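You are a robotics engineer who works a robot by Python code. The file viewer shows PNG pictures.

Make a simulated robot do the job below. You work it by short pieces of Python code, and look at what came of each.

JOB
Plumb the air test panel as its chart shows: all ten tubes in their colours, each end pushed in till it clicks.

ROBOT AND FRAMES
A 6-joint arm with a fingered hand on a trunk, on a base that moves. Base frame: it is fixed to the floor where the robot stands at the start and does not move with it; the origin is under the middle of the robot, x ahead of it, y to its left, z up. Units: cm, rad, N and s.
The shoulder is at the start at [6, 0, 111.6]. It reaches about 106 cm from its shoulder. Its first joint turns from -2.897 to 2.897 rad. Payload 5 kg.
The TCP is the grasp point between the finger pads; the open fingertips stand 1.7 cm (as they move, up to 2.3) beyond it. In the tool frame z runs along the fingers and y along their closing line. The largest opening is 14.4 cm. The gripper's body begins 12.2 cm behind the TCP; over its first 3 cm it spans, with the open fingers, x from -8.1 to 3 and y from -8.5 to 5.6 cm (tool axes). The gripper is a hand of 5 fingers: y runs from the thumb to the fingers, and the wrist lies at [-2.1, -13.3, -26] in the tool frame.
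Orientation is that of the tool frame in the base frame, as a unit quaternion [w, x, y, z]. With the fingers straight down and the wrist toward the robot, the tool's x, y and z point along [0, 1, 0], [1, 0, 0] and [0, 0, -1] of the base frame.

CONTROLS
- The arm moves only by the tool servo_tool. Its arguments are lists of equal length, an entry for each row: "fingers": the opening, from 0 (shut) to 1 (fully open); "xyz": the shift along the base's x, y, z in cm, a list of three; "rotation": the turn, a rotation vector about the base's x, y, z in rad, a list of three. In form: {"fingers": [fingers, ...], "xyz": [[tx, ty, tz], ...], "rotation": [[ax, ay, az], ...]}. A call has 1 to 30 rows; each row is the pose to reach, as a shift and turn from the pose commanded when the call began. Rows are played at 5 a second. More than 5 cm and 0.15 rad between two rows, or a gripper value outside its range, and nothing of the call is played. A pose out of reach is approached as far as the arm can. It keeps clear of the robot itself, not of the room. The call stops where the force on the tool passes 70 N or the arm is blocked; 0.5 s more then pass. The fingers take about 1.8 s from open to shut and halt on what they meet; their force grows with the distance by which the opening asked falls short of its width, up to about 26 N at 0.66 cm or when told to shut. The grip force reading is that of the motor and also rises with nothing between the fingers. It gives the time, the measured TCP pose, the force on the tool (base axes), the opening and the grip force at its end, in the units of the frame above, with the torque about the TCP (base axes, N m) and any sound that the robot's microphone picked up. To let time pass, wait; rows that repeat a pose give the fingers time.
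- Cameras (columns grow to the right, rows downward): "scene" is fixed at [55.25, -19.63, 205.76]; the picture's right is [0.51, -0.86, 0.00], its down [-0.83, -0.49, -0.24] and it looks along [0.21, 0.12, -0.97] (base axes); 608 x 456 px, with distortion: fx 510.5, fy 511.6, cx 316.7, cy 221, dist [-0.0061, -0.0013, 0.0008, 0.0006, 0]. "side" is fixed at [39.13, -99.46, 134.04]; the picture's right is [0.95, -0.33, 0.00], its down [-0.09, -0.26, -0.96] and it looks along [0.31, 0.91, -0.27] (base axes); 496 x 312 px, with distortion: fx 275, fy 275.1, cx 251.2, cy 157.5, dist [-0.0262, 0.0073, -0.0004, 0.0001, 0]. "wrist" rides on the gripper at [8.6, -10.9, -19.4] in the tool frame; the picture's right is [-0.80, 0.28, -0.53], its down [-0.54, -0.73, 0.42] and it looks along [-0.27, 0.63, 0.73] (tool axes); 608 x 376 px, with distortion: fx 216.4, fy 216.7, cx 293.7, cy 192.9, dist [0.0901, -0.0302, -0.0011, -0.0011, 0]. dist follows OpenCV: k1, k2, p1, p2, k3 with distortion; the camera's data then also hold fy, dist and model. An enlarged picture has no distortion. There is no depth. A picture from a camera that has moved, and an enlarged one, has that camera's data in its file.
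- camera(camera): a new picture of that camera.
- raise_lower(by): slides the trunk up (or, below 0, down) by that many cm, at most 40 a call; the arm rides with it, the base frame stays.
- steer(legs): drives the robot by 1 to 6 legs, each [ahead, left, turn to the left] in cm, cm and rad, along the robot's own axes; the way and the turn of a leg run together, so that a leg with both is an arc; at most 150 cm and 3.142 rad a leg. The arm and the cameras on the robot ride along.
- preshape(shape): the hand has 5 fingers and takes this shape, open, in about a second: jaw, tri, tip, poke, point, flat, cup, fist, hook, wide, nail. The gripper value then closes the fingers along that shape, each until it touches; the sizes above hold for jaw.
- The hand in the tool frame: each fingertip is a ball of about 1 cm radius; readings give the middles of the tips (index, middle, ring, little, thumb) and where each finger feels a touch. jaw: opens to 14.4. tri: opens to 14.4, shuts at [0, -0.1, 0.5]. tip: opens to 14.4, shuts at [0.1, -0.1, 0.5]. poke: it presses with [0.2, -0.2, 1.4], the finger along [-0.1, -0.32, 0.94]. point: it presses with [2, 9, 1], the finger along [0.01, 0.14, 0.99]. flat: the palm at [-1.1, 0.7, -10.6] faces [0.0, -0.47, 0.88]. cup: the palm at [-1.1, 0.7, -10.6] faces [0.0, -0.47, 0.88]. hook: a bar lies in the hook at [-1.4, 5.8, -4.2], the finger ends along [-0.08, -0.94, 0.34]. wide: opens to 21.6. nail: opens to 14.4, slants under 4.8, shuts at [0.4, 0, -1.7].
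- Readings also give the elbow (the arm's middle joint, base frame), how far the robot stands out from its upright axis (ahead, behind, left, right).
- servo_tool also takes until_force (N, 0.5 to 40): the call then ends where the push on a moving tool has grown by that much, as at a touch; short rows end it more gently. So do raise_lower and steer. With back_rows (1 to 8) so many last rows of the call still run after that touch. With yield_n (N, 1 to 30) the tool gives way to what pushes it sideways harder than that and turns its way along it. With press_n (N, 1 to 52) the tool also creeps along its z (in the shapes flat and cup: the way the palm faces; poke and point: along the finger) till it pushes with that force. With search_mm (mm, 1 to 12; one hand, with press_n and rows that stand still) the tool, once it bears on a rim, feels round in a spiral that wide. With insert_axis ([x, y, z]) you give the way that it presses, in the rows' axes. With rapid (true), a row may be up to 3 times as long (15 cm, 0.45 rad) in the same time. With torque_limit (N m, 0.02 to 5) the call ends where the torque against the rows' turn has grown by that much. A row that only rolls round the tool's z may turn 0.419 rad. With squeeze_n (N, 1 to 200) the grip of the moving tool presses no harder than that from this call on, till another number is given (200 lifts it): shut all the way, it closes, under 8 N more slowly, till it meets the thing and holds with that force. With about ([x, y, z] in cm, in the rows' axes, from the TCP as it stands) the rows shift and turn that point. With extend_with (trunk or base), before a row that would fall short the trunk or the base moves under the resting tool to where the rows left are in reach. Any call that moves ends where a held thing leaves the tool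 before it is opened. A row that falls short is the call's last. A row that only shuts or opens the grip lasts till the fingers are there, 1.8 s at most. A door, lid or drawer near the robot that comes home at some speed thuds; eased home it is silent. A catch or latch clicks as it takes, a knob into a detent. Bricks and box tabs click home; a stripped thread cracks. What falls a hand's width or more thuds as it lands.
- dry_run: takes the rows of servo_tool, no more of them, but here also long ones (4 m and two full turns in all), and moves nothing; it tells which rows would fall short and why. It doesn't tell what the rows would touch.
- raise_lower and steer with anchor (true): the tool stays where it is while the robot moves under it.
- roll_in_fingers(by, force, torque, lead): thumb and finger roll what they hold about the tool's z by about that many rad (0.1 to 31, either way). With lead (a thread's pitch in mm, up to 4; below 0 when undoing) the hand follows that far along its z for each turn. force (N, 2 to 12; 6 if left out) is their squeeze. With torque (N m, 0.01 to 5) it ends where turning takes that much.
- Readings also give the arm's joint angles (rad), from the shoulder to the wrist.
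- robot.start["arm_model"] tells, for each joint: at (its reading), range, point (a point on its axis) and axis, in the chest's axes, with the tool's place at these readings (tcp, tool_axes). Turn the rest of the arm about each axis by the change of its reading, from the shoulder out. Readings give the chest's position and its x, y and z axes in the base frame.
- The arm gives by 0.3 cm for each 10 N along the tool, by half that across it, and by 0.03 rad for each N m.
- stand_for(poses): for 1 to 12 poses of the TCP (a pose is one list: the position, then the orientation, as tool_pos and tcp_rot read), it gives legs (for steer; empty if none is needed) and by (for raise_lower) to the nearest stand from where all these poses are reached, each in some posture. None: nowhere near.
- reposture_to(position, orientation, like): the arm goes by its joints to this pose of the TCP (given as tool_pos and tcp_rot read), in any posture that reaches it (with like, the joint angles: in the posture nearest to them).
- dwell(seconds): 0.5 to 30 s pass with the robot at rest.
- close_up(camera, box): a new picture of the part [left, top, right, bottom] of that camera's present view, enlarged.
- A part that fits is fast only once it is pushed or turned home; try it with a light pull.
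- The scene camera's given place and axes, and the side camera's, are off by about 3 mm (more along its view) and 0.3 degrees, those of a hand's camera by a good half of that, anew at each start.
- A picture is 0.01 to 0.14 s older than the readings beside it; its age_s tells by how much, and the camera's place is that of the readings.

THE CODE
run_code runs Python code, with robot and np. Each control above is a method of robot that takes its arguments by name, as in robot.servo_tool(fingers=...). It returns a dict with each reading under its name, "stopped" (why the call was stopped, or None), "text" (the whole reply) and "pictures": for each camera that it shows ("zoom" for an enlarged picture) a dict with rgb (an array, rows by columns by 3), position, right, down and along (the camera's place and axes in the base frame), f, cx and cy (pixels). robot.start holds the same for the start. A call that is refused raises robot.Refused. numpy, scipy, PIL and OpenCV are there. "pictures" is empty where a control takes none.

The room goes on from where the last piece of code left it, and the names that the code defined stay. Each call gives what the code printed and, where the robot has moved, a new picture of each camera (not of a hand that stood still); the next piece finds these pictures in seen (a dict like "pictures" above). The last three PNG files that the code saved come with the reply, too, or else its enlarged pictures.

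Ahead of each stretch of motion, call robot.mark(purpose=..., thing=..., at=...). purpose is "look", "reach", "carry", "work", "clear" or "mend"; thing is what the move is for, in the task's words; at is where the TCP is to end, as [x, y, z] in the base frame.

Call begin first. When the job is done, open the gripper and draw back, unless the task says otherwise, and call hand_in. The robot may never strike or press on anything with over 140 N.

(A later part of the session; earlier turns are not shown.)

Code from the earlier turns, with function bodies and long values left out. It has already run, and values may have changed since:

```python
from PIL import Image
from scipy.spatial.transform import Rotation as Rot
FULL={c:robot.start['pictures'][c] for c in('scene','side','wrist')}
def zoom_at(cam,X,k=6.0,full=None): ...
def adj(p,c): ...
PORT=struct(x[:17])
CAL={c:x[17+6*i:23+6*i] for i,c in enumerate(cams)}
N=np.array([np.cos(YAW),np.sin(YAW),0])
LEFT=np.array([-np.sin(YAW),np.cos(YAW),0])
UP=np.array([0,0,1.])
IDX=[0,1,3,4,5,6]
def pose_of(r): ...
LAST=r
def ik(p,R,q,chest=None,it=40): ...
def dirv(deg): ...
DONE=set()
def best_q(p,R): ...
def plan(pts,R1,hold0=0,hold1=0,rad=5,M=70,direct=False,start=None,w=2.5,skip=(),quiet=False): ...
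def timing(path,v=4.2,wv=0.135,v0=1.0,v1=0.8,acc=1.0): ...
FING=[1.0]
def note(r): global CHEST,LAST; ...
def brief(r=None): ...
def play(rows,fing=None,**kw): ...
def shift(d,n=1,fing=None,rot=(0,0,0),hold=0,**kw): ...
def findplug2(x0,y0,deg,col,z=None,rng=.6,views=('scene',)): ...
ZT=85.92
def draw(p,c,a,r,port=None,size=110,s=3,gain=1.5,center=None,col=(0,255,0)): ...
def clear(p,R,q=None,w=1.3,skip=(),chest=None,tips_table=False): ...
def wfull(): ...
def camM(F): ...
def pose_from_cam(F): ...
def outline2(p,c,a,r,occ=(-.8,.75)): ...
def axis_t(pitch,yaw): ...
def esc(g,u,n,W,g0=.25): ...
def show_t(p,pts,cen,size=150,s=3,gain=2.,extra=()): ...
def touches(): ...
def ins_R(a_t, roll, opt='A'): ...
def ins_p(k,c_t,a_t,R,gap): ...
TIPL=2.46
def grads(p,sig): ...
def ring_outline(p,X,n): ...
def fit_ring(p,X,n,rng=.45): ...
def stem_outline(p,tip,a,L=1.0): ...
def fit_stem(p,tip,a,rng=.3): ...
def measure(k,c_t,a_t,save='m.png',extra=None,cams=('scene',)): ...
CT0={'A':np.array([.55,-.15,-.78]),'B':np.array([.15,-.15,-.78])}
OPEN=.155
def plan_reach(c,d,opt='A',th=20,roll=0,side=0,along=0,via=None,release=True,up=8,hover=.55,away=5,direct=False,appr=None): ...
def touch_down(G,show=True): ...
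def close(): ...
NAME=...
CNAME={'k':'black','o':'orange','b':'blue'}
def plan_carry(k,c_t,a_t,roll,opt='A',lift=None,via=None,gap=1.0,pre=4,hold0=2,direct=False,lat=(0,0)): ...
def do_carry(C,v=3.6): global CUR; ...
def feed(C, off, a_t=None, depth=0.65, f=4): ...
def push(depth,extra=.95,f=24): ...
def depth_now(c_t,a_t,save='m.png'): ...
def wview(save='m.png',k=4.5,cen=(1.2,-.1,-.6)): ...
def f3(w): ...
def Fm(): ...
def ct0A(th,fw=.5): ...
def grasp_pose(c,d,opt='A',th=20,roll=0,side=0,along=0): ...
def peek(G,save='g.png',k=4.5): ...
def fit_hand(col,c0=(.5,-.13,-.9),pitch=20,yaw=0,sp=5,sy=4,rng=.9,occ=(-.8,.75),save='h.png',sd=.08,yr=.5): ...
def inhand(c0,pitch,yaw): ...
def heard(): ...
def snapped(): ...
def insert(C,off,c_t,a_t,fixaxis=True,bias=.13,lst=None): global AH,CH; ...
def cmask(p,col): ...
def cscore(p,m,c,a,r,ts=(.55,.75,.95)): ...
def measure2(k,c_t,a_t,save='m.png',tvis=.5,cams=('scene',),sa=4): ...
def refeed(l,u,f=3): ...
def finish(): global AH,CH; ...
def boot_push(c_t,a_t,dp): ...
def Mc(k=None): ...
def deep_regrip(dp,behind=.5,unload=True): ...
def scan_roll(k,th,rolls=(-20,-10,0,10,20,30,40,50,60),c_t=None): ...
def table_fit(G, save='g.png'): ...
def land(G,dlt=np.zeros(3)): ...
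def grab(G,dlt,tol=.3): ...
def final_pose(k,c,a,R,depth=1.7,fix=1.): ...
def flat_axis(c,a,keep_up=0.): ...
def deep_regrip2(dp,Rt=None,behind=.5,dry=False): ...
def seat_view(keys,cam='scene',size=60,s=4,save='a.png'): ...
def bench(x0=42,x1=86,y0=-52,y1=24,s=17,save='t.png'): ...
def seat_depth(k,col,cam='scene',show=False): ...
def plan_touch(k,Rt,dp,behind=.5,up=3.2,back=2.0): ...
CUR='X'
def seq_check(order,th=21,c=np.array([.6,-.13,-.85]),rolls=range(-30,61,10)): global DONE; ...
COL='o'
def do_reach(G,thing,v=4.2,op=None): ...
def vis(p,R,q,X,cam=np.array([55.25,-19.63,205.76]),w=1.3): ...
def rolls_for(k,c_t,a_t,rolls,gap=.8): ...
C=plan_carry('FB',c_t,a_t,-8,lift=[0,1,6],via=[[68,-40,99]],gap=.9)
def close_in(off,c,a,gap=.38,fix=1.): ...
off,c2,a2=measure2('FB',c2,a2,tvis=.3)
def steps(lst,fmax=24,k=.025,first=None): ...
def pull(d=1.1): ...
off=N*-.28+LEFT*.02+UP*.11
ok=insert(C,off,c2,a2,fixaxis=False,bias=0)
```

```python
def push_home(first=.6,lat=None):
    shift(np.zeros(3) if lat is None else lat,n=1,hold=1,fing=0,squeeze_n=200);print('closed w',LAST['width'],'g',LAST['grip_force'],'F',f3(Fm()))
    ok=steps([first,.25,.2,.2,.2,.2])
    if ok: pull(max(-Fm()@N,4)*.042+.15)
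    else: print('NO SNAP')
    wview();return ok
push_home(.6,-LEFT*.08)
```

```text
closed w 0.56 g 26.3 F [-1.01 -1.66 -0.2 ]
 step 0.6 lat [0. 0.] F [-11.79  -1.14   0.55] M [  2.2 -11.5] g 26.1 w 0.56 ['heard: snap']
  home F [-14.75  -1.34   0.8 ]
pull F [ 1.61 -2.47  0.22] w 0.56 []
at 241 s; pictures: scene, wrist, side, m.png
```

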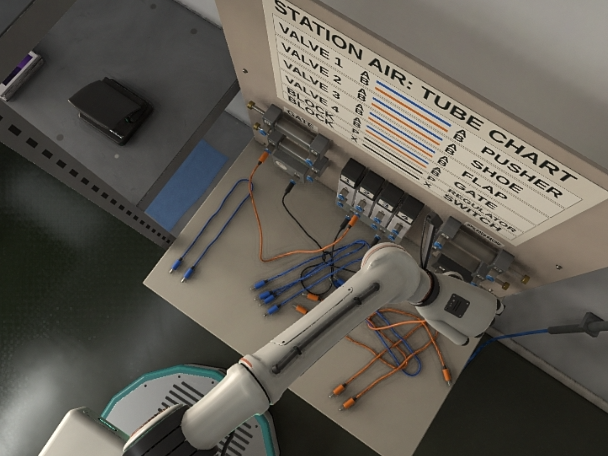

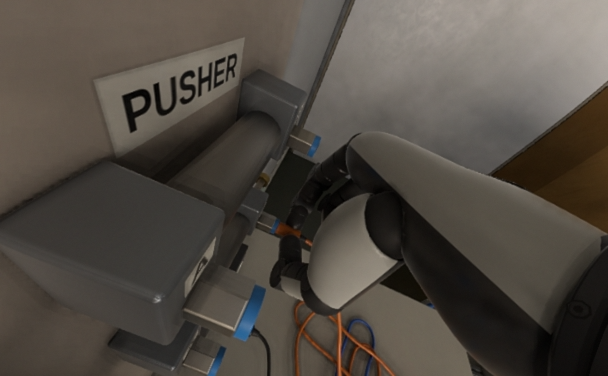

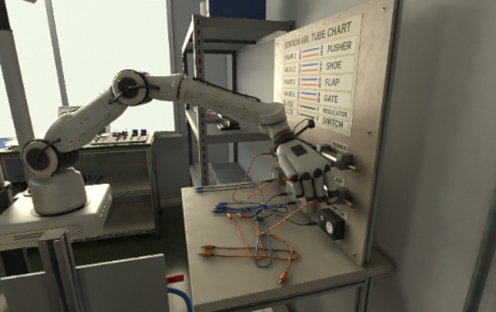

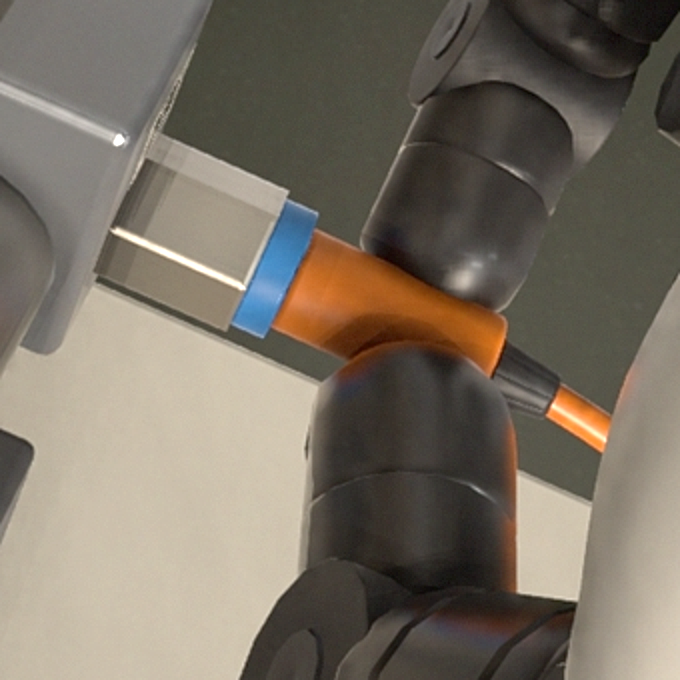

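```python
bench(44,84,-52,-6,26)
c,d,sc,im=findplug2(63.5,-45.8,-110,'o');print(c,d,sc);Image.fromarray(im).save('a.png')
```

```text
[ 65.036 -47.767  86.52 ] -134.9564034973065 0.2853885531938488
at 241 s; pictures: t.png, a.png
```

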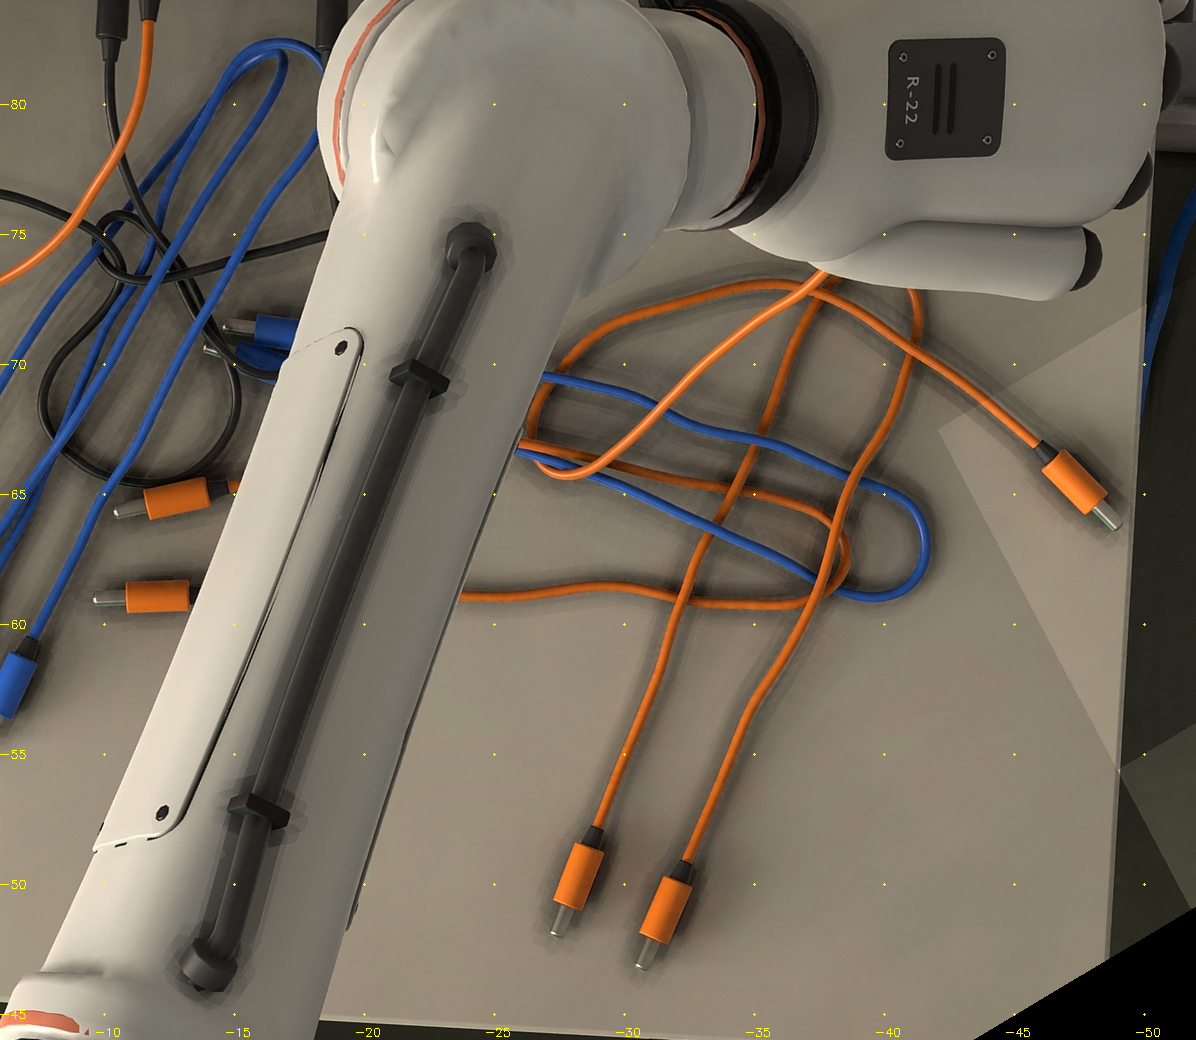

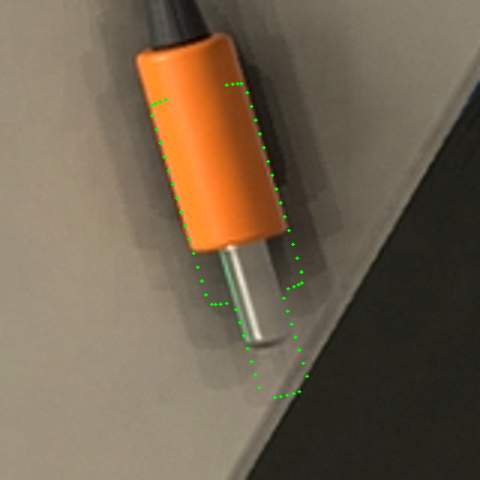

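```python
c,d,sc,im=findplug2(65.5,-47.3,-135,'o');print(c,d,sc);Image.fromarray(im).save('a.png')
DONE.add('FB')
for th in (20,15):
  for ro in (4,8,12):
    for dd in (-95,-102,-110):
        pg,Rg=grasp_pose(c,dd,'A',th,ro);q=best_q(pg,Rg)
        print(th,ro,dd,clear(pg,Rg,q,2.6),None if q is None else q[IDX].round(2))
DONE.discard('FB')
print(robot.start['arm_model'] if 0 else '', LAST['text'])
```

```text
[ 65.502 -47.31   86.52 ] -135.36846095318103 0.4939094362414111
20 4 -95 (-0.65, 'PB', 30) None
20 4 -102 (-2.2, 'PB', 30) None
20 4 -110 (-3.15, 'PB', 30) None
20 8 -95 (0.5, 'PB', 30) None
20 8 -102 (-1.08, 'PB', 30) None
20 8 -110 (-2.42, 'PB', 30) None
20 12 -95 (1.29, 'table', 10) None
20 12 -102 (0.44, 'PB', 30) None
20 12 -110 (-1.03, 'PB', 30) None
15 4 -95 (-1.56, 'PB', 30) None
15 4 -102 (-2.5, 'PB', 30) None
15 4 -110 (-2.42, 'PB', 30) None
15 8 -95 (-0.06, 'PB', 30) None
15 8 -102 (-1.1, 'PB', 30) None
15 8 -110 (-1.6, 'PB', 30) None
15 12 -95 (1.53, 'table', 10) None
15 12 -102 (0.58, 'PB', 30) None
15 12 -110 (-0.23, 'PB', 30) None
 time_s: 240.8
tool_pos: [80.1, -40.36, 100.7]
tcp_rot: [0.073, 0.988, -0.01, 0.137]
ft_force: [1.9, -3.2, -0.4]
mean force: [1.47, -2.56, 0.22]
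wrist_torque: [0.02, 0.04, -0.07]
width: 0.56
grip_force: 26.1
shape: nail
fingertips: [[0.77, 1.07, -1.57], [-1.18, -0.24, -8.39], [-3.52, -0.55, -9.33], [-5.2, -0.82, -9.96], [0.49, -1.45, -1.88]]
touch: [[0.7, 0.46, -1.49], -, -, -, [0.41, -0.71, -1.72]]
joint angles: [0.344, 0.85, 0.0, 1.031, -1.157, 1.077, 1.48]
elbow: [33.55, -9.65, 131.77]
joints allow a turn about the tool's z of: [0.349, -0.873]
trunk travel left (down, up): [-52.5, 6.5]
robot x, y, heading: [-0.04, -0.07, 0.002]
stands out: [85.1, 31.9, 31.9, 46.9]
chest position: [0.23, -0.18, 111.59]
chest axes: [[1.0, 0.0003, -0.0019], [-0.0003, 1.0, 0.0007], [0.0019, -0.0007, 1.0]]
at 241 s; pictures: a.png
```

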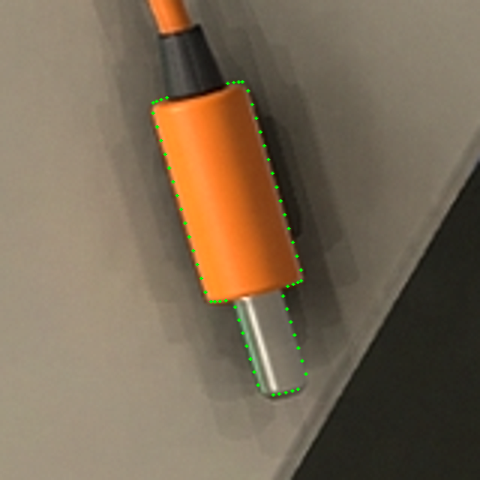

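```python
G=plan_reach(c,d+180,'A',18,0,side=0,up=6,away=7,hover=.8);G['side']=0
for p,R,q in G['path'][::14]: print(p.round(1),(R@axis_t(20,0)).round(2),q[IDX].round(2),clear(p,R,q,2.3,skip=('FB',)))
for cc,dd in(((58.5,-43.8),-92),((57,-43),-95)):
    pg,Rg=grasp_pose(np.r_[cc,ZT+.6],dd+180,'A',18,0);q=best_q(pg,Rg);print(q[IDX].round(2),clear(pg,Rg,q,2.3))
    for ro in (0,4):
      for e in (0,-15,-30):
        pg,Rg=grasp_pose(np.r_[cc,ZT+.6],dd+e,'A',20,ro);q=best_q(pg,Rg);print(' A',ro,e,None if q is None else q[IDX].round(2),clear(pg,Rg,q,2.3))
```

```text
{'ok': True, 'L': np.float64(29.0), 'rot': 0.98, 'margin': np.float64(1.0), 'j6min': np.float64(0.39), 'j4min': np.float64(1.04), 'clear': (2.18, 'PB', 25), 'at': 0.0, 'q': array([ 0.81,  0.79,  1.47,  0.81,  0.39, -0.8 ])}
at grasp (1.76, 'table', 2)
[ 80.1 -40.4 100.7] [ 1.   -0.05 -0.07] [ 0.34  0.85  1.04 -1.16  1.07  1.49] (2.18, 'PB', 25)
[ 76.6 -39.9 102.8] [ 1.   -0.02 -0.09] [ 0.37  0.72  1.19 -1.11  1.03  1.45] (5.2, 'PB', 9)
[ 74.1 -39.8 103.2] [ 0.99  0.08 -0.13] [ 0.42  0.65  1.25 -0.94  0.97  1.25] (7.15, 'PB', 9)
[ 71.8 -40.4 102.7] [ 0.97  0.2  -0.15] [ 0.49  0.62  1.29 -0.73  0.9   0.99] (9.0, 'table', 0)
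[ 70.3 -41.5 101. ] [ 0.93  0.34 -0.13] [ 0.57  0.62  1.31 -0.48  0.82  0.7 ] (9.0, 'table', 0)
[ 69.2 -42.8  99.1] [ 0.88  0.47 -0.08] [ 0.65  0.64  1.32 -0.22  0.73  0.39] (9.0, 'table', 0)
[ 68.2 -44.   97.1] [ 0.82  0.57 -0.04] [0.71 0.66 1.36 0.04 0.65 0.08] (9.0, 'table', 0)
[ 67.2 -45.3  95.2] [ 0.77  0.64 -0.02] [ 0.76  0.68  1.4   0.28  0.57 -0.21] (9.0, 'table', 0)
[ 66.3 -46.5  93.2] [ 0.74  0.68 -0.02] [ 0.79  0.69  1.44  0.48  0.5  -0.45] (9.0, 'table', 0)
[ 65.5 -47.4  91. ] [ 0.72  0.7  -0.03] [ 0.81  0.72  1.47  0.63  0.45 -0.64] (7.18, 'table', 2)
[ 0.94  0.91  1.28  0.58  1.11 -1.64] (1.76, 'table', 2)
 A 0 0 [ 0.46  1.18  0.78 -1.23  2.08  2.2 ] (1.73, 'table', 2)
 A 0 -15 None (1.73, 'table', 2)
 A 0 -30 None (1.08, 'PB', 30)
 A 4 0 [ 0.47  1.1   0.91 -1.12  1.92  2.32] (2.08, 'table', 10)
 A 4 -15 [ 0.5   1.31  0.52 -1.26  2.32  2.21] (2.08, 'table', 10)
 A 4 -30 None (1.96, 'PB', 30)
[ 0.96  0.85  1.4   0.64  1.04 -1.64] (1.76, 'table', 2)
 A 0 0 [ 0.47  1.14  0.86 -1.2   2.06  2.27] (1.73, 'table', 2)
 A 0 -15 [ 0.5   1.39  0.39 -1.45  2.58  2.02] (1.73, 'table', 2)
 A 0 -30 None (1.73, 'table', 2)
 A 4 0 [ 0.48  1.07  0.97 -1.1   1.91  2.38] (2.08, 'table', 10)
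 A 4 -15 [ 0.51  1.24  0.66 -1.18  2.25  2.32] (2.08, 'table', 10)
 A 4 -30 None (2.08, 'table', 10)
at 241 s; pictures: none, as the robot has not moved
```

```python
G=plan_reach(c,d+180,'A',18,0,side=0,up=6,away=6,via=[[69,-45,100]],hover=.8);G['side']=0
do_reach(G,'orange tube end');peek(G)
```

```text
{'ok': True, 'L': np.float64(29.3), 'rot': 0.96, 'margin': np.float64(1.0), 'j6min': np.float64(0.39), 'j4min': np.float64(1.04), 'clear': (2.18, 'PB', 25), 'at': 0.0, 'q': array([ 0.81,  0.79,  1.47,  0.81,  0.39, -0.8 ])}
at grasp (1.76, 'table', 2)
t 246.3 p [65.43, -47.48, 86.28] F [0.1, 0.0, -0.6] w 2.28 g 0.1 tips [0.37, 2.21, -1.62] [0.41, -2.16, -1.7] q [0.81, 0.794, 0.0, 1.464, 0.773, 0.389, -0.759] stop None ["joints allow a turn about the tool's z of: [0.0, -1.396]"]
at 246 s; pictures: scene, wrist, side, g.png
```

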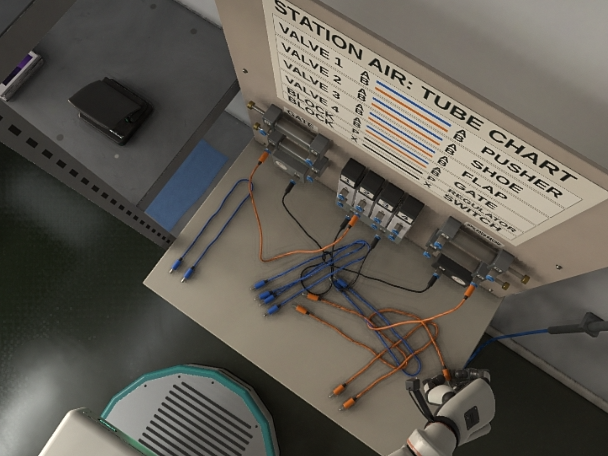

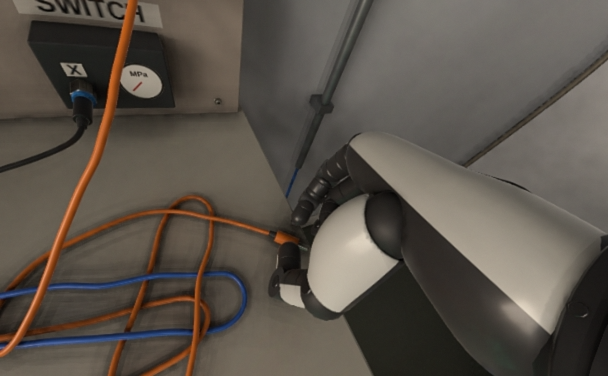

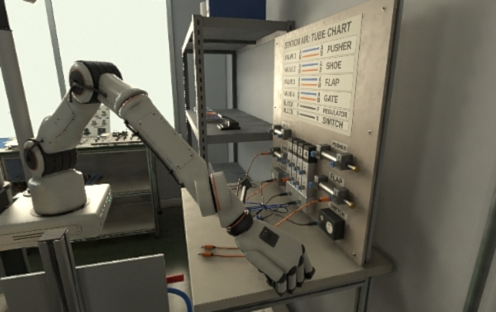

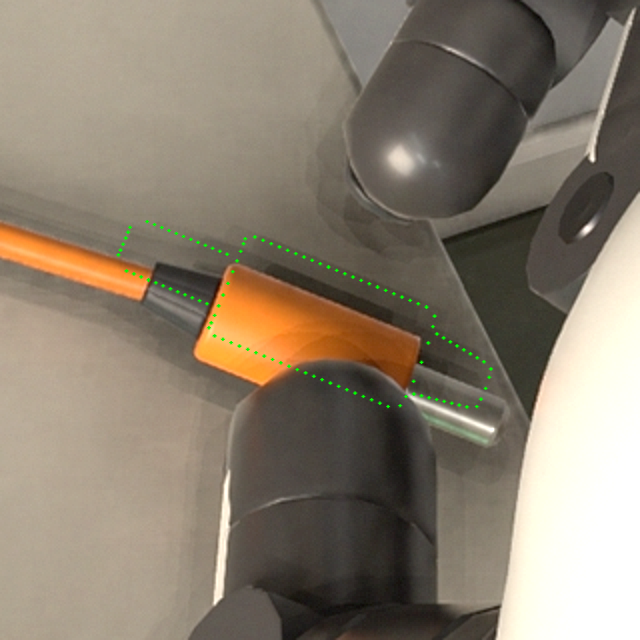

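```python
bench(44,86,-50,24,17,'t0.png')
land(G,np.cross(UP,dirv(G['d']))*.08);close()
pg2,Rg2=grasp_pose(np.array([57.6,-43.3,ZT+.6]),100,'A',18,0);p,R=pose_of(LAST)
path,info=plan([p+UP*2.4,pg2+UP*2.4,pg2+UP*.5],Rg2,hold0=1,hold1=1,rad=2,w=1.3,direct=True)
robot.mark(purpose='carry',thing='orange tube end to a reachable spot on the bench',at=pg2.tolist())
play(timing(path,v=3,v0=.6,v1=.6,acc=.6),fing=0)
shift([0,0,-.8],n=3,until_force=2.5);brief()
```

```text
t 248.1 p [65.35, -47.56, 85.52] F [-0.6, -0.7, 1.3] w 2.3 g 0.1 tips [0.37, 2.21, -1.62] [0.41, -2.16, -1.7] q [0.81, 0.806, 0.0, 1.468, 0.813, 0.377, -0.798] stop stopped in row 5: the force on the tool changed by as much as was asked; the commanded pose now lies on the row's line, as far along as the tool got ['touch: [-, -, -, -, [-0.27, -1.39, -0.68]]', "joints allow a turn about the tool's z of: [0.0, -1.396]", "stopped in row 5: the force on the tool changed by as much as was asked; the commanded pose now lies on the row's line, as far along as the tool got"]
plan z 85.61
t 249.2 p [65.37, -47.56, 85.55] F [0.0, 0.2, 1.1] w 0.6 g 6.4 tips [0.53, 1.29, -1.55] [0.31, -1.54, -1.91] q [0.81, 0.806, 0.0, 1.468, 0.815, 0.377, -0.798] stop None ['mean force: [-0.17, 0.15, 1.77]', 'touch: [[0.14, 0.46, -1.15], -, -, -, [0.02, -0.71, -1.13]]', "joints allow a turn about the tool's z of: [0.0, -1.396]"]
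{'ok': True, 'L': np.float64(11.8), 'rot': 0.97, 'margin': np.float64(1.08), 'j6min': np.float64(0.38), 'j4min': np.float64(1.14), 'clear': (1.73, 'table', 2), 'at': 0.0, 'q': array([ 0.94,  0.98,  1.14,  0.43,  1.33, -1.78])}
t 254.1 p [57.8, -43.4, 85.49] F [-0.2, -0.2, 1.1] w 0.6 g 3.4 tips [0.48, 1.22, -1.61] [0.31, -1.45, -1.8] q [0.942, 0.988, 0.0, 1.134, 0.433, 1.323, -1.791] stop stopped in row 3: the force on the tool changed by as much as was asked; the commanded pose now lies on the row's line, as far along as the tool got ['touch: [[0.46, 0.41, -1.37], -, -, -, [0.28, -0.59, -1.52]]', "joints allow a turn about the tool's z of: [2.618, -0.524]", "stopped in row 3: the force on the tool changed by as much as was asked; the commanded pose now lies on the row's line, as far along as the tool got"]
at 254 s; pictures: scene, wrist, side, t0.png
```

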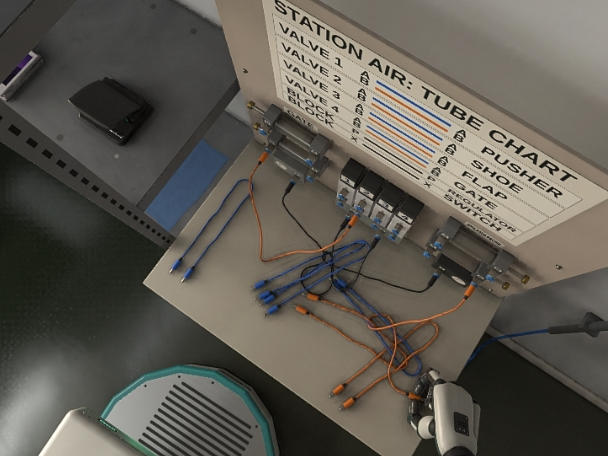

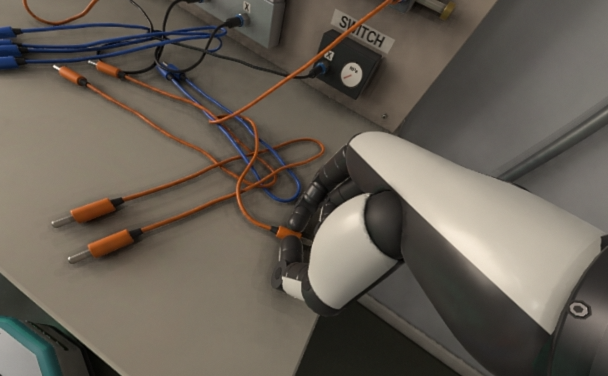

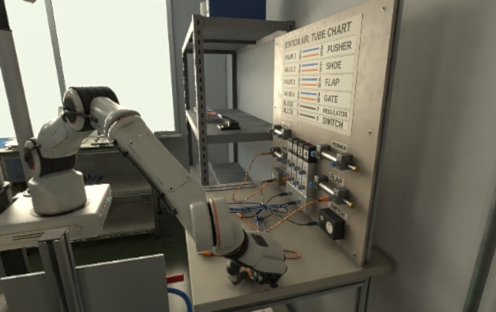

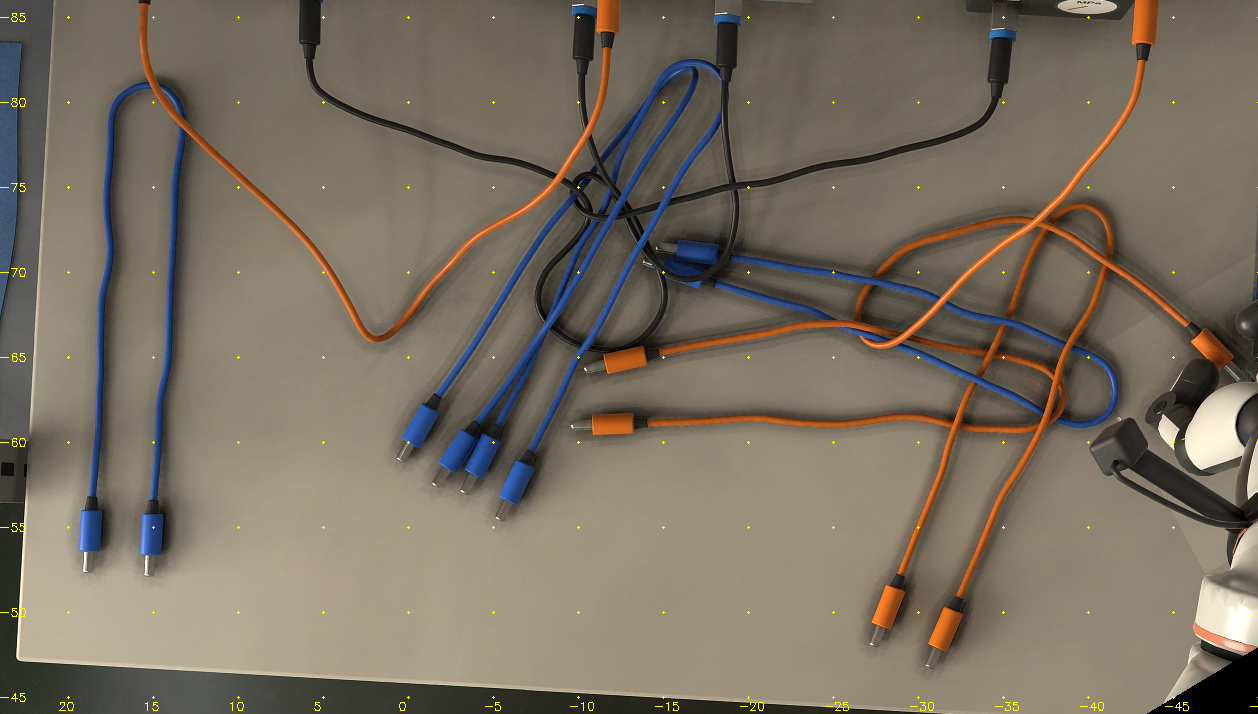

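```python
robot.mark(purpose='clear',thing='orange tube end',at=(pg2+UP*2).tolist())
note(robot.servo_tool(fingers=[OPEN]*3,xyz=[[0,0,.1],[0,0,.6],[0,0,2.2]],rotation=[[0,0,0]]*3));FING[0]=OPEN;brief()
c,d,sc,im=findplug2(57.6,-43.3,-85,'o');print(c,d,sc);Image.fromarray(im).save('a.png');peek(G)
```

```text
t 255.2 p [57.71, -43.42, 87.67] F [-0.1, -0.1, -0.5] w 1.86 g 0.1 tips [0.39, 2.1, -1.61] [0.33, -2.18, -1.81] q [0.944, 0.949, 0.0, 1.145, 0.415, 1.347, -1.778] stop None ["joints allow a turn about the tool's z of: [2.618, -0.524]"]
[ 56.048 -44.22   86.52 ] -97.31961487629269 0.17547409441744385
at 255 s; pictures: scene, wrist, side, a.png, g.png
```

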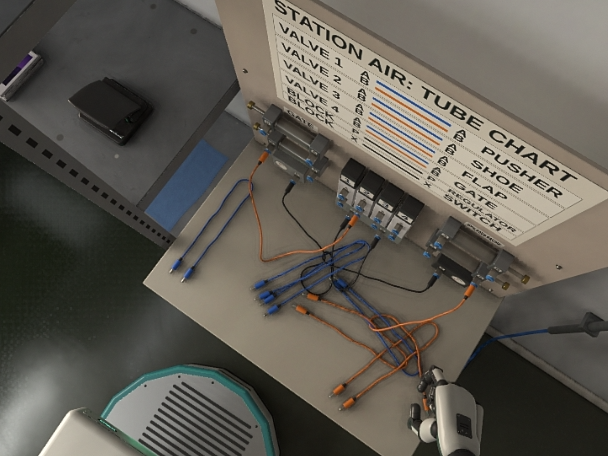

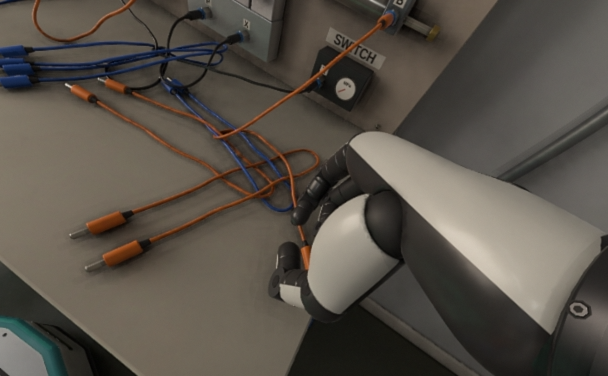

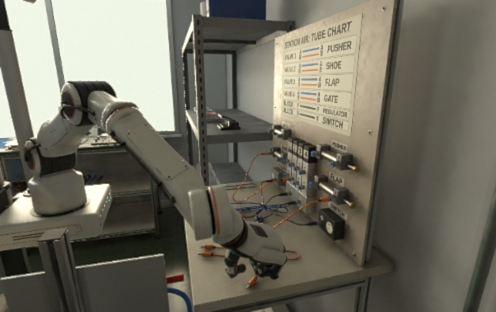

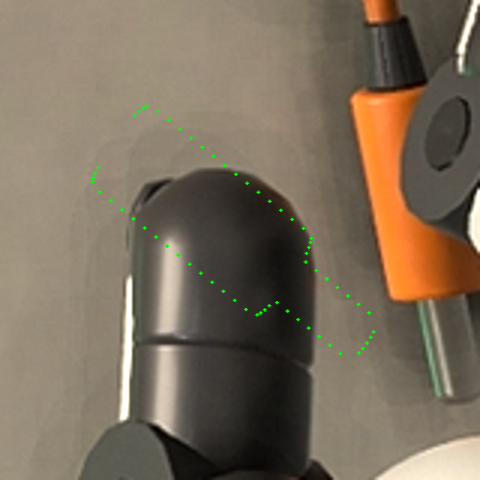

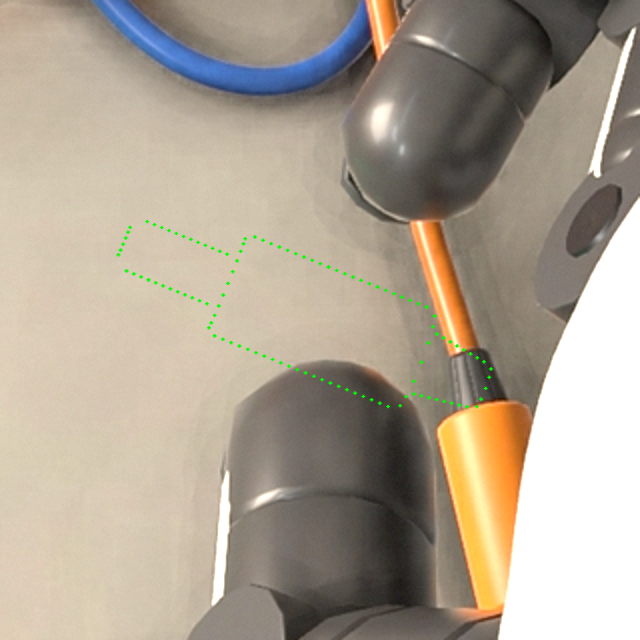

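```python
c,d,sc,im=findplug2(56.0,-46.3,-142,'o',views=('scene','side'));print(c,d,sc)
ps=adj(zoom_at('side',c),CAL['side']);im2=draw(ps,c,dirv(d),.6,size=80,s=3);Image.fromarray(np.hstack([im,im2])).save('a.png')
for th in (20,):
  for ro in (0,4,8):
    for dd in (-100,-107,-114,-121,-128,-135,-142):
        pg,Rg=grasp_pose(c,dd,'A',th,ro);q=best_q(pg,Rg)
        print(th,ro,dd,clear(pg,Rg,q,2.6),None if q is None else q[IDX].round(2))
bench(44,84,-52,-16,24)
```

```text
[ 57.62  -46.387  86.52 ] -139.32149907874395 0.3389354402578792
20 0 -100 (1.73, 'table', 2) [ 0.51  1.37  0.44 -1.39  2.38  2.01]
20 0 -107 (1.73, 'table', 2) None
20 0 -114 (1.73, 'table', 2) None
20 0 -121 (1.73, 'table', 2) None
20 0 -128 (1.73, 'table', 2) None
20 0 -135 (1.73, 'table', 2) None
20 0 -142 (1.75, 'table', 2) None
20 4 -100 (2.08, 'table', 10) [ 0.52  1.23  0.67 -1.2   2.12  2.24]
20 4 -107 (2.08, 'table', 10) [ 0.53  1.38  0.4  -1.33  2.4   2.1 ]
20 4 -114 (2.08, 'table', 10) None
20 4 -121 (2.08, 'table', 10) None
20 4 -128 (2.08, 'table', 10) None
20 4 -135 (2.08, 'table', 10) None
20 4 -142 (2.08, 'table', 10) None
20 8 -100 (1.69, 'table', 10) [ 0.53  1.14  0.83 -1.07  1.94  2.38]
20 8 -107 (1.69, 'table', 10) [ 0.54  1.22  0.66 -1.12  2.11  2.35]
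20 8 -114 (1.69, 'table', 10) [ 0.55  1.36  0.42 -1.23  2.35  2.26]
20 8 -121 (1.69, 'table', 10) None
20 8 -128 (1.69, 'table', 10) None
20 8 -135 (1.69, 'table', 10) None
20 8 -142 (1.69, 'table', 10) None
at 255 s; pictures: a.png, t.png
```

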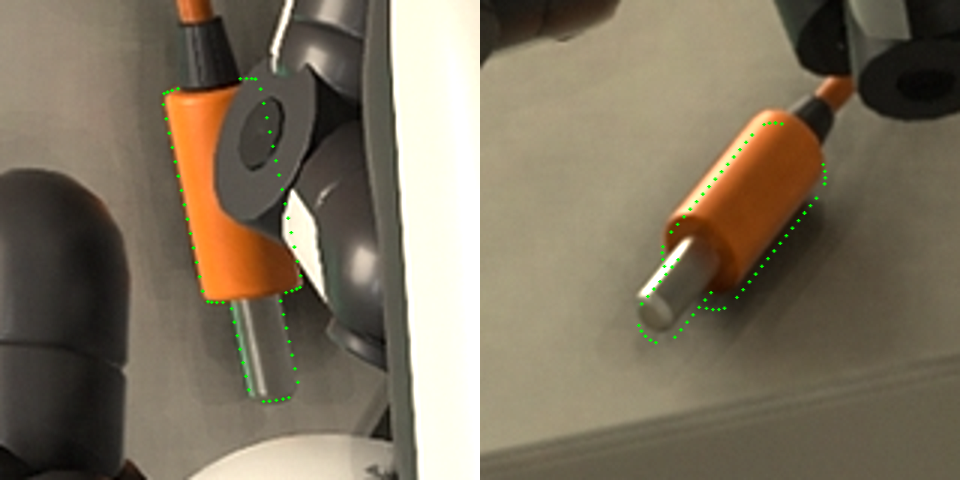

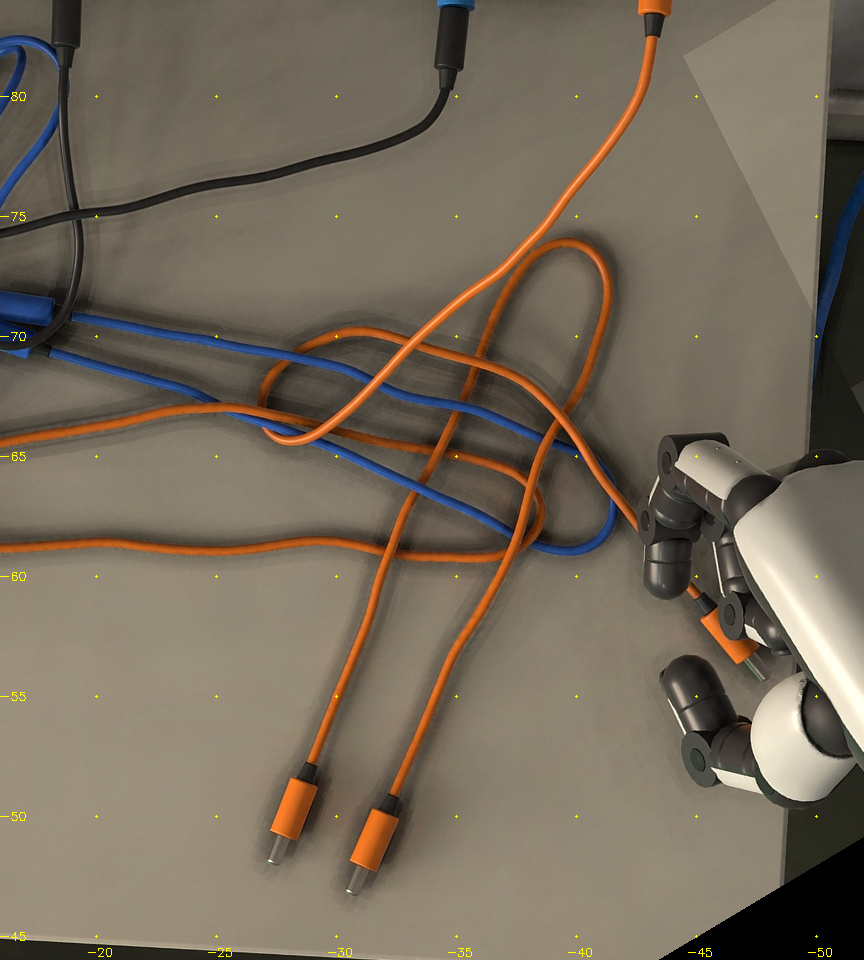

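```python
c,d,sc,im=findplug2(57.62,-46.39,-139.3,'o');print(c,d,sc)
G=plan_reach(c,-110,'A',20,8,side=0,release=False,up=8,via=[[57,-43.5,93.5]],hover=.9);G['side']=0
for p,R,q in G['path'][::14]: print(p.round(1),(R@axis_t(20,0)).round(2),q[IDX].round(2),clear(p,R,q,2.3))
assert G['info']['clear'][0]>1.2
do_reach(G,'orange tube end',op=.175)
p,R=pose_of(LAST);h=p[2]-G['pg'][2];c0=CT0['A']+R.T@(-UP*h);a0=R.T@dirv(d)
ct,at,_=fit_hand('o',c0,np.degrees(np.arctan2(a0[2],a0[0])),np.degrees(np.arcsin(a0[1])),sp=1,sy=5,occ=(-.3,.3),rng=.6,sd=.02,save='g.png')
dlt=R@(ct-c0);vd=R@(c0-toolcam(FULL['wrist'])['position']);vd/=np.linalg.norm(vd);dlt=dlt-vd*dlt[2]/vd[2];print(dlt,dlt@dirv(-110),dlt@dirv(-20))
```

```text
[ 57.617 -46.406  86.52 ] -140.06494930229394 0.40568461092442726
{'ok': True, 'L': np.float64(14.3), 'rot': 4.08, 'margin': np.float64(0.52), 'j6min': np.float64(1.34), 'j4min': np.float64(0.56), 'clear': (2.59, 'table', 10), 'at': 0.97, 'q': array([ 0.54,  1.26,  0.58, -1.17,  2.21,  2.31])}
at grasp (1.69, 'table', 10)
[ 57.7 -43.4  87.7] [-0.18  0.98 -0.04] [ 0.94  0.95  1.15  0.42  1.34 -1.78] (3.81, 'table', 2)
[ 57.6 -43.4  88.9] [0.   1.   0.09] [ 0.93  0.99  1.04  0.29  1.42 -1.46] (4.52, 'table', 14)
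[ 57.4 -43.5  90.1] [0.33 0.93 0.18] [ 0.92  1.04  0.91  0.1   1.53 -1.  ] (3.9, 'table', 10)
[ 57.3 -43.5  91.4] [0.72 0.69 0.1 ] [ 0.9   1.07  0.8  -0.13  1.66 -0.46] (3.41, 'table', 10)
[ 57.2 -43.7  92.5] [ 0.95  0.26 -0.17] [ 0.86  1.06  0.77 -0.36  1.8   0.11] (4.43, 'table', 10)
[ 57.2 -44.4  93.5] [ 0.85 -0.25 -0.45] [ 0.81  1.03  0.76 -0.6   1.94  0.69] (6.81, 'table', 7)
[ 57.5 -45.5  93.3] [ 0.49 -0.7  -0.52] [ 0.73  1.04  0.72 -0.83  2.07  1.24] (8.75, 'table', 7)
[ 57.6 -46.1  92.3] [ 0.08 -0.93 -0.36] [ 0.64  1.09  0.67 -1.02  2.19  1.72] (8.93, 'table', 10)
[ 57.7 -46.2  91.1] [-0.25 -0.96 -0.1 ] [ 0.57  1.18  0.59 -1.18  2.28  2.1 ] (7.12, 'PB', 30)
[ 57.7 -46.2  89. ] [-0.34 -0.94 -0.  ] [ 0.54  1.23  0.57 -1.2   2.27  2.26] (5.08, 'table', 10)
t 263.4 p [57.65, -46.15, 86.62] F [-0.1, 1.1, 0.5] w 2.57 g 0.1 tips [0.45, 2.28, -1.54] [0.32, -2.3, -1.76] q [0.545, 1.26, 0.0, 0.565, -1.173, 2.224, 2.306] stop None ["joints allow a turn about the tool's z of: [0.698, -2.967]"]
in hand c [0.24  0.169 0.103] pitch 15.3 yaw 29.5 score 0.608
[-0.206  0.04   0.   ] 0.0330227904498837 -0.20703757421833485
at 263 s; pictures: scene, wrist, side, g.png
```

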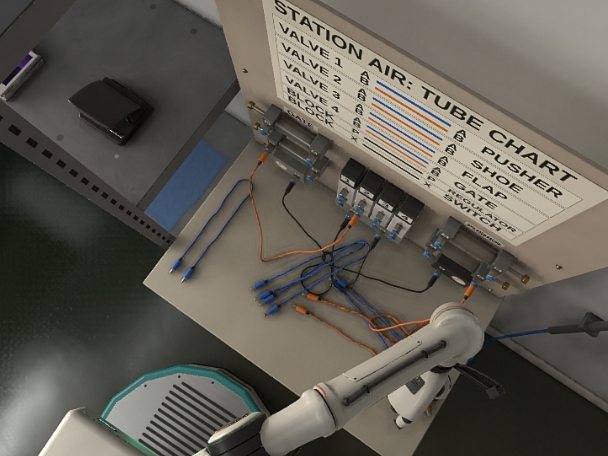

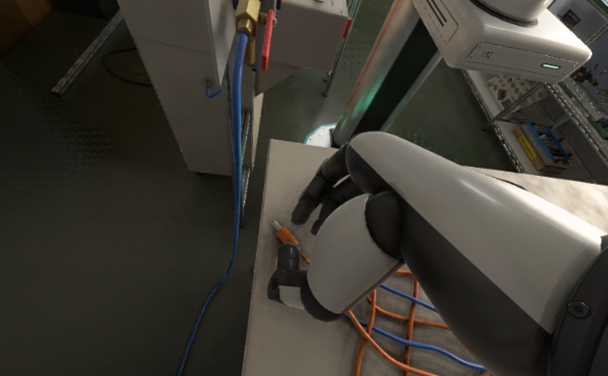

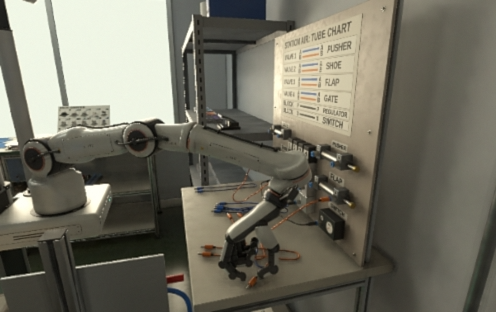

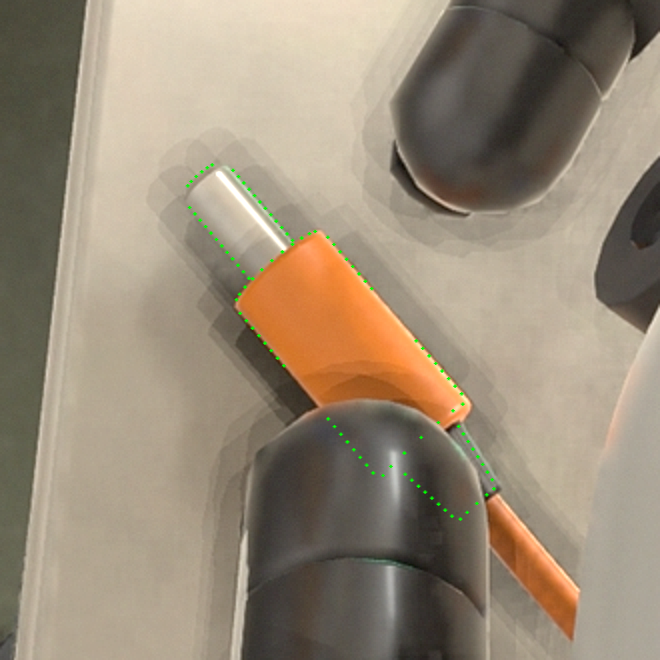

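```python
r_=grab(G,dlt*.8+dirv(-110)*.2)
```

```text
t 264.8 p [57.32, -46.31, 85.73] F [-0.8, -0.1, 2.9] w 2.48 g 0.0 tips [0.29, 2.23, -1.65] [0.32, -2.3, -1.76] q [0.55, 1.262, 0.0, 0.583, -1.154, 2.192, 2.327] stop stopped in row 5: the force on the tool changed by as much as was asked; the commanded pose now lies on the row's line, as far along as the tool got ['touch: [[-0.39, 2.7, -0.77], -, -, -, -]', "joints allow a turn about the tool's z of: [0.698, -2.967]", "stopped in row 5: the force on the tool changed by as much as was asked; the commanded pose now lies on the row's line, as far along as the tool got"]
plan z 85.6
t 267.3 p [57.55, -46.21, 85.53] F [0.3, 0.2, 1.6] w 0.48 g 5.8 tips [0.5, 0.98, -1.54] [0.38, -1.61, -1.9] q [0.548, 1.265, 0.0, 0.581, -1.152, 2.19, 2.33] stop None ['mean force: [0.37, 0.02, 1.81]', 'touch: [[0.46, 0.3, -0.93], -, -, -, [0.09, -0.84, -1.0]]', "joints allow a turn about the tool's z of: [0.698, -2.967]"]
in hand c [ 0.403 -0.156 -0.883] pitch 20.1 yaw 4.7 score 0.734
at 267 s; pictures: scene, wrist, side, h.png
```

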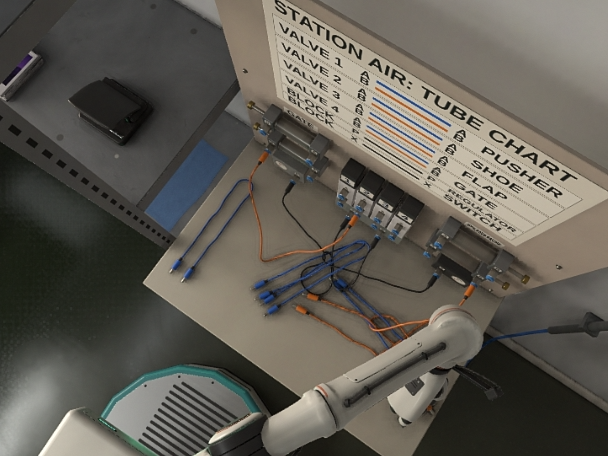

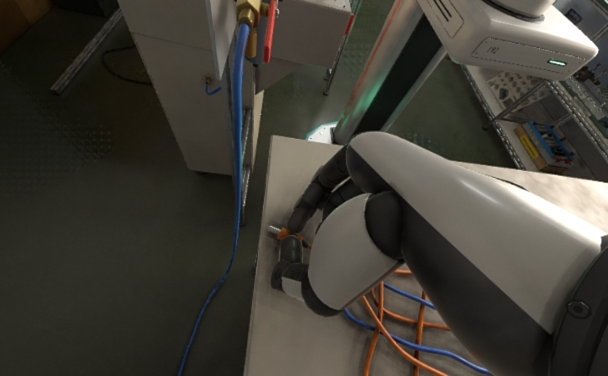

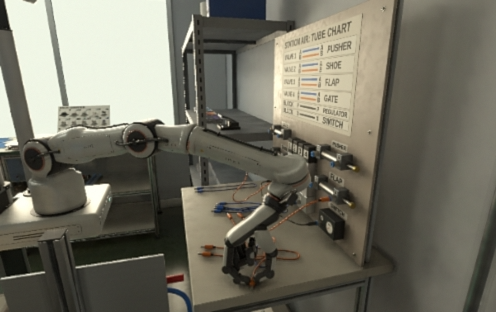

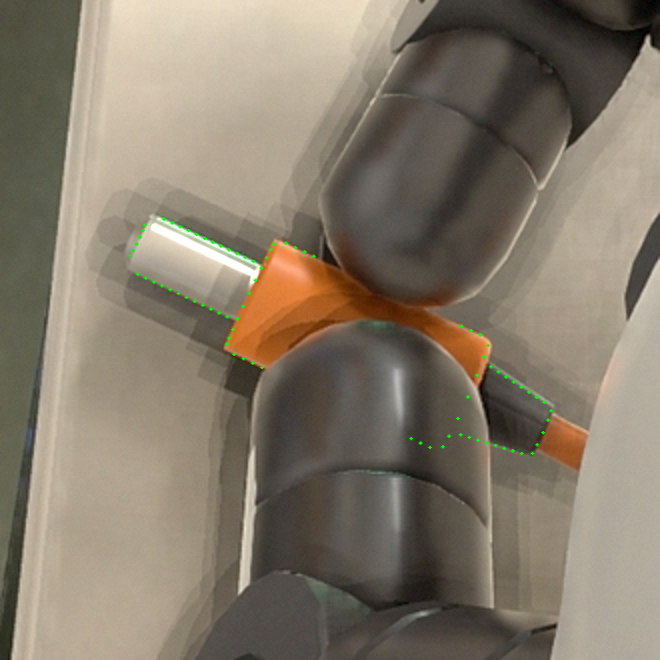

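```python
c_t,a_t=r_;a_t=axis_t(18,3)
rolls_for('3B',c_t+[.05,0,0],a_t,[-5,0,35,40,43,46,50,54])
a_t=axis_t(20,3);print()
rolls_for('3B',c_t+[.05,0,0],a_t,[-5,0,35,40,43,46,50,54])
```

```text
-5 (-0.16, '4A', 7) (-0.39, '2B', 1) vis (0.7, 21) (1.7, 21) [ 0.03  0.77  1.23 -1.22  1.19  1.77]
0 (-0.24, '4B', 6) (-0.04, '2B', 1) vis (0.5, 21) (1.5, 21) [ 0.06  0.76  1.23 -1.1   1.15  1.71]
35 (-0.44, '4B', 6) (0.15, '4B', 6) vis (0.5, 23) (0.8, 28) [ 0.29  0.79  1.1  -0.29  1.14  1.17]
40 (-0.12, '4B', 6) (0.44, '4B', 6) vis (0.3, 2) (1.4, 2) [ 0.32  0.81  1.07 -0.19  1.18  1.09]
43 (0.08, '4B', 6) (0.63, '4B', 6) vis (0.3, 2) (1.4, 2) [ 0.34  0.83  1.05 -0.14  1.2   1.04]
46 (0.28, '4B', 6) (0.82, '4B', 6) vis (0.5, 2) (1.5, 2) [ 0.35  0.84  1.03 -0.09  1.23  1.  ]
50 (0.14, '3A', 2) (0.82, '3A', 2) vis (0.7, 1) (1.7, 2) [ 0.38  0.87  1.   -0.03  1.28  0.95]
54 (-0.02, '3A', 2) (0.66, '3A', 2) vis (0.7, 1) (1.8, 0) [0.4  0.9  0.97 0.02 1.32 0.9 ]

-5 (-0.09, '2B', 1) (-0.41, '2B', 1) vis (1.1, 21) (2.1, 21) [ 0.03  0.75  1.28 -1.23  1.14  1.83]
0 (-0.22, '4B', 6) (-0.06, '2B', 1) vis (0.9, 21) (1.9, 21) [ 0.06  0.74  1.27 -1.11  1.1   1.78]
35 (-0.4, '4B', 6) (0.2, '4B', 6) vis (0.8, 28) (0.8, 28) [ 0.29  0.76  1.15 -0.26  1.07  1.21]
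40 (-0.08, '4B', 6) (0.48, '4B', 6) vis (0.6, 2) (1.6, 2) [ 0.32  0.79  1.12 -0.17  1.11  1.12]
43 (0.11, '4B', 6) (0.66, '4B', 6) vis (0.6, 2) (1.6, 2) [ 0.34  0.8   1.1  -0.11  1.14  1.08]
46 (0.31, '4B', 6) (0.85, '4B', 6) vis (0.7, 2) (1.7, 2) [ 0.35  0.82  1.08 -0.06  1.17  1.03]
50 (0.23, '3A', 2) (0.91, '3A', 2) vis (0.8, 1) (1.9, 1) [0.38 0.84 1.06 0.   1.21 0.98]
54 (0.07, '3A', 2) (0.74, '3A', 2) vis (0.8, 0) (1.9, 0) [0.4  0.87 1.03 0.06 1.26 0.93]
at 267 s; pictures: none, as the robot has not moved
```

```python
c_t=c_t+[.05,0,0]
C=plan_carry('3B',c_t,a_t,47,lift=[0,1.5,7],via=[[64,-27,100]],gap=.9,pre=6)
for p,R,q in C['path'][::14]: print(p.round(1),(R@a_t).round(2),q[IDX].round(2),clear(p,R,q,1.3))
assert C['info']['clear'][0]>1
do_carry(C)
c_t,a_t=inhand(c_t+[.05,0,.03],20,3)
off,c2,a2=measure2('3B',c_t,a_t,tvis=.3)
```

```text
{'ok': True, 'L': np.float64(47.1), 'rot': 2.06, 'margin': np.float64(0.55), 'j6min': np.float64(1.06), 'j4min': np.float64(0.59), 'clear': (1.61, 'table', 10), 'at': 0.0, 'q': array([ 0.37,  0.74,  1.22, -0.01,  1.12,  1.01])}
seated (0.37, '3A', 2)
[ 57.6 -46.2  85.5] [-0.39 -0.92 -0.01] [ 0.55  1.27  0.59 -1.15  2.18  2.34] (1.61, 'table', 10)
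[ 57.6 -44.8  90.8] [-0.31 -0.95 -0.07] [ 0.55  1.1   0.74 -1.1   2.15  2.26] (7.03, 'table', 10)
[ 58.7 -41.7  93.8] [-0.13 -0.97 -0.19] [ 0.53  0.95  0.91 -0.99  2.04  2.14] (9.0, 'table', 0)
[ 60.  -37.9  95.4] [ 0.09 -0.95 -0.3 ] [ 0.51  0.83  1.05 -0.87  1.92  2.  ] (9.0, 'table', 0)
[ 61.5 -33.7  97.2] [ 0.34 -0.86 -0.38] [ 0.51  0.71  1.18 -0.71  1.77  1.82] (9.0, 'table', 0)
[ 63.  -29.8  98.8] [ 0.56 -0.73 -0.39] [ 0.5   0.62  1.3  -0.56  1.62  1.65] (9.0, 'table', 0)
[ 65.1 -26.   99.6] [ 0.75 -0.57 -0.35] [ 0.49  0.56  1.38 -0.41  1.48  1.48] (9.0, 'table', 0)
[ 68.1 -22.4  99.1] [ 0.88 -0.39 -0.26] [ 0.46  0.56  1.42 -0.25  1.33  1.3 ] (9.0, 'table', 0)
[ 71.  -19.1  98.4] [ 0.96 -0.24 -0.16] [ 0.43  0.57  1.43 -0.13  1.21  1.16] (9.0, 'table', 0)
[ 74.5 -16.5  97.9] [ 0.99 -0.11 -0.07] [ 0.4   0.62  1.4  -0.03  1.11  1.05] (5.6, '2B', 0)
t 272.6 p [79.77, -16.19, 97.84] F [-1.0, -0.4, -0.7] w 0.22 g 26.1 tips [0.5, 1.01, -1.47] [0.37, -1.44, -1.87] q [0.375, 0.735, 0.0, 1.22, -0.005, 1.115, 1.002] stop None ['touch: [[0.3, 0.31, -0.77], -, -, -, [0.15, -0.7, -0.88]]', "joints allow a turn about the tool's z of: [0.698, -0.698]"]
in hand c [ 0.375 -0.12  -0.911] pitch 21.1 yaw 4.0 score 0.684
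tip-port wrist only [-0.93 -0.11 -0.08] joint [-0.91 -0.19  0.16] axis deg (left,up) [ 0.22 -1.69] was [ 0.1  -1.29] c [ 0.48 -0.25 -1.12] score 1.49
at 273 s; pictures: scene, wrist, side, m.png
```

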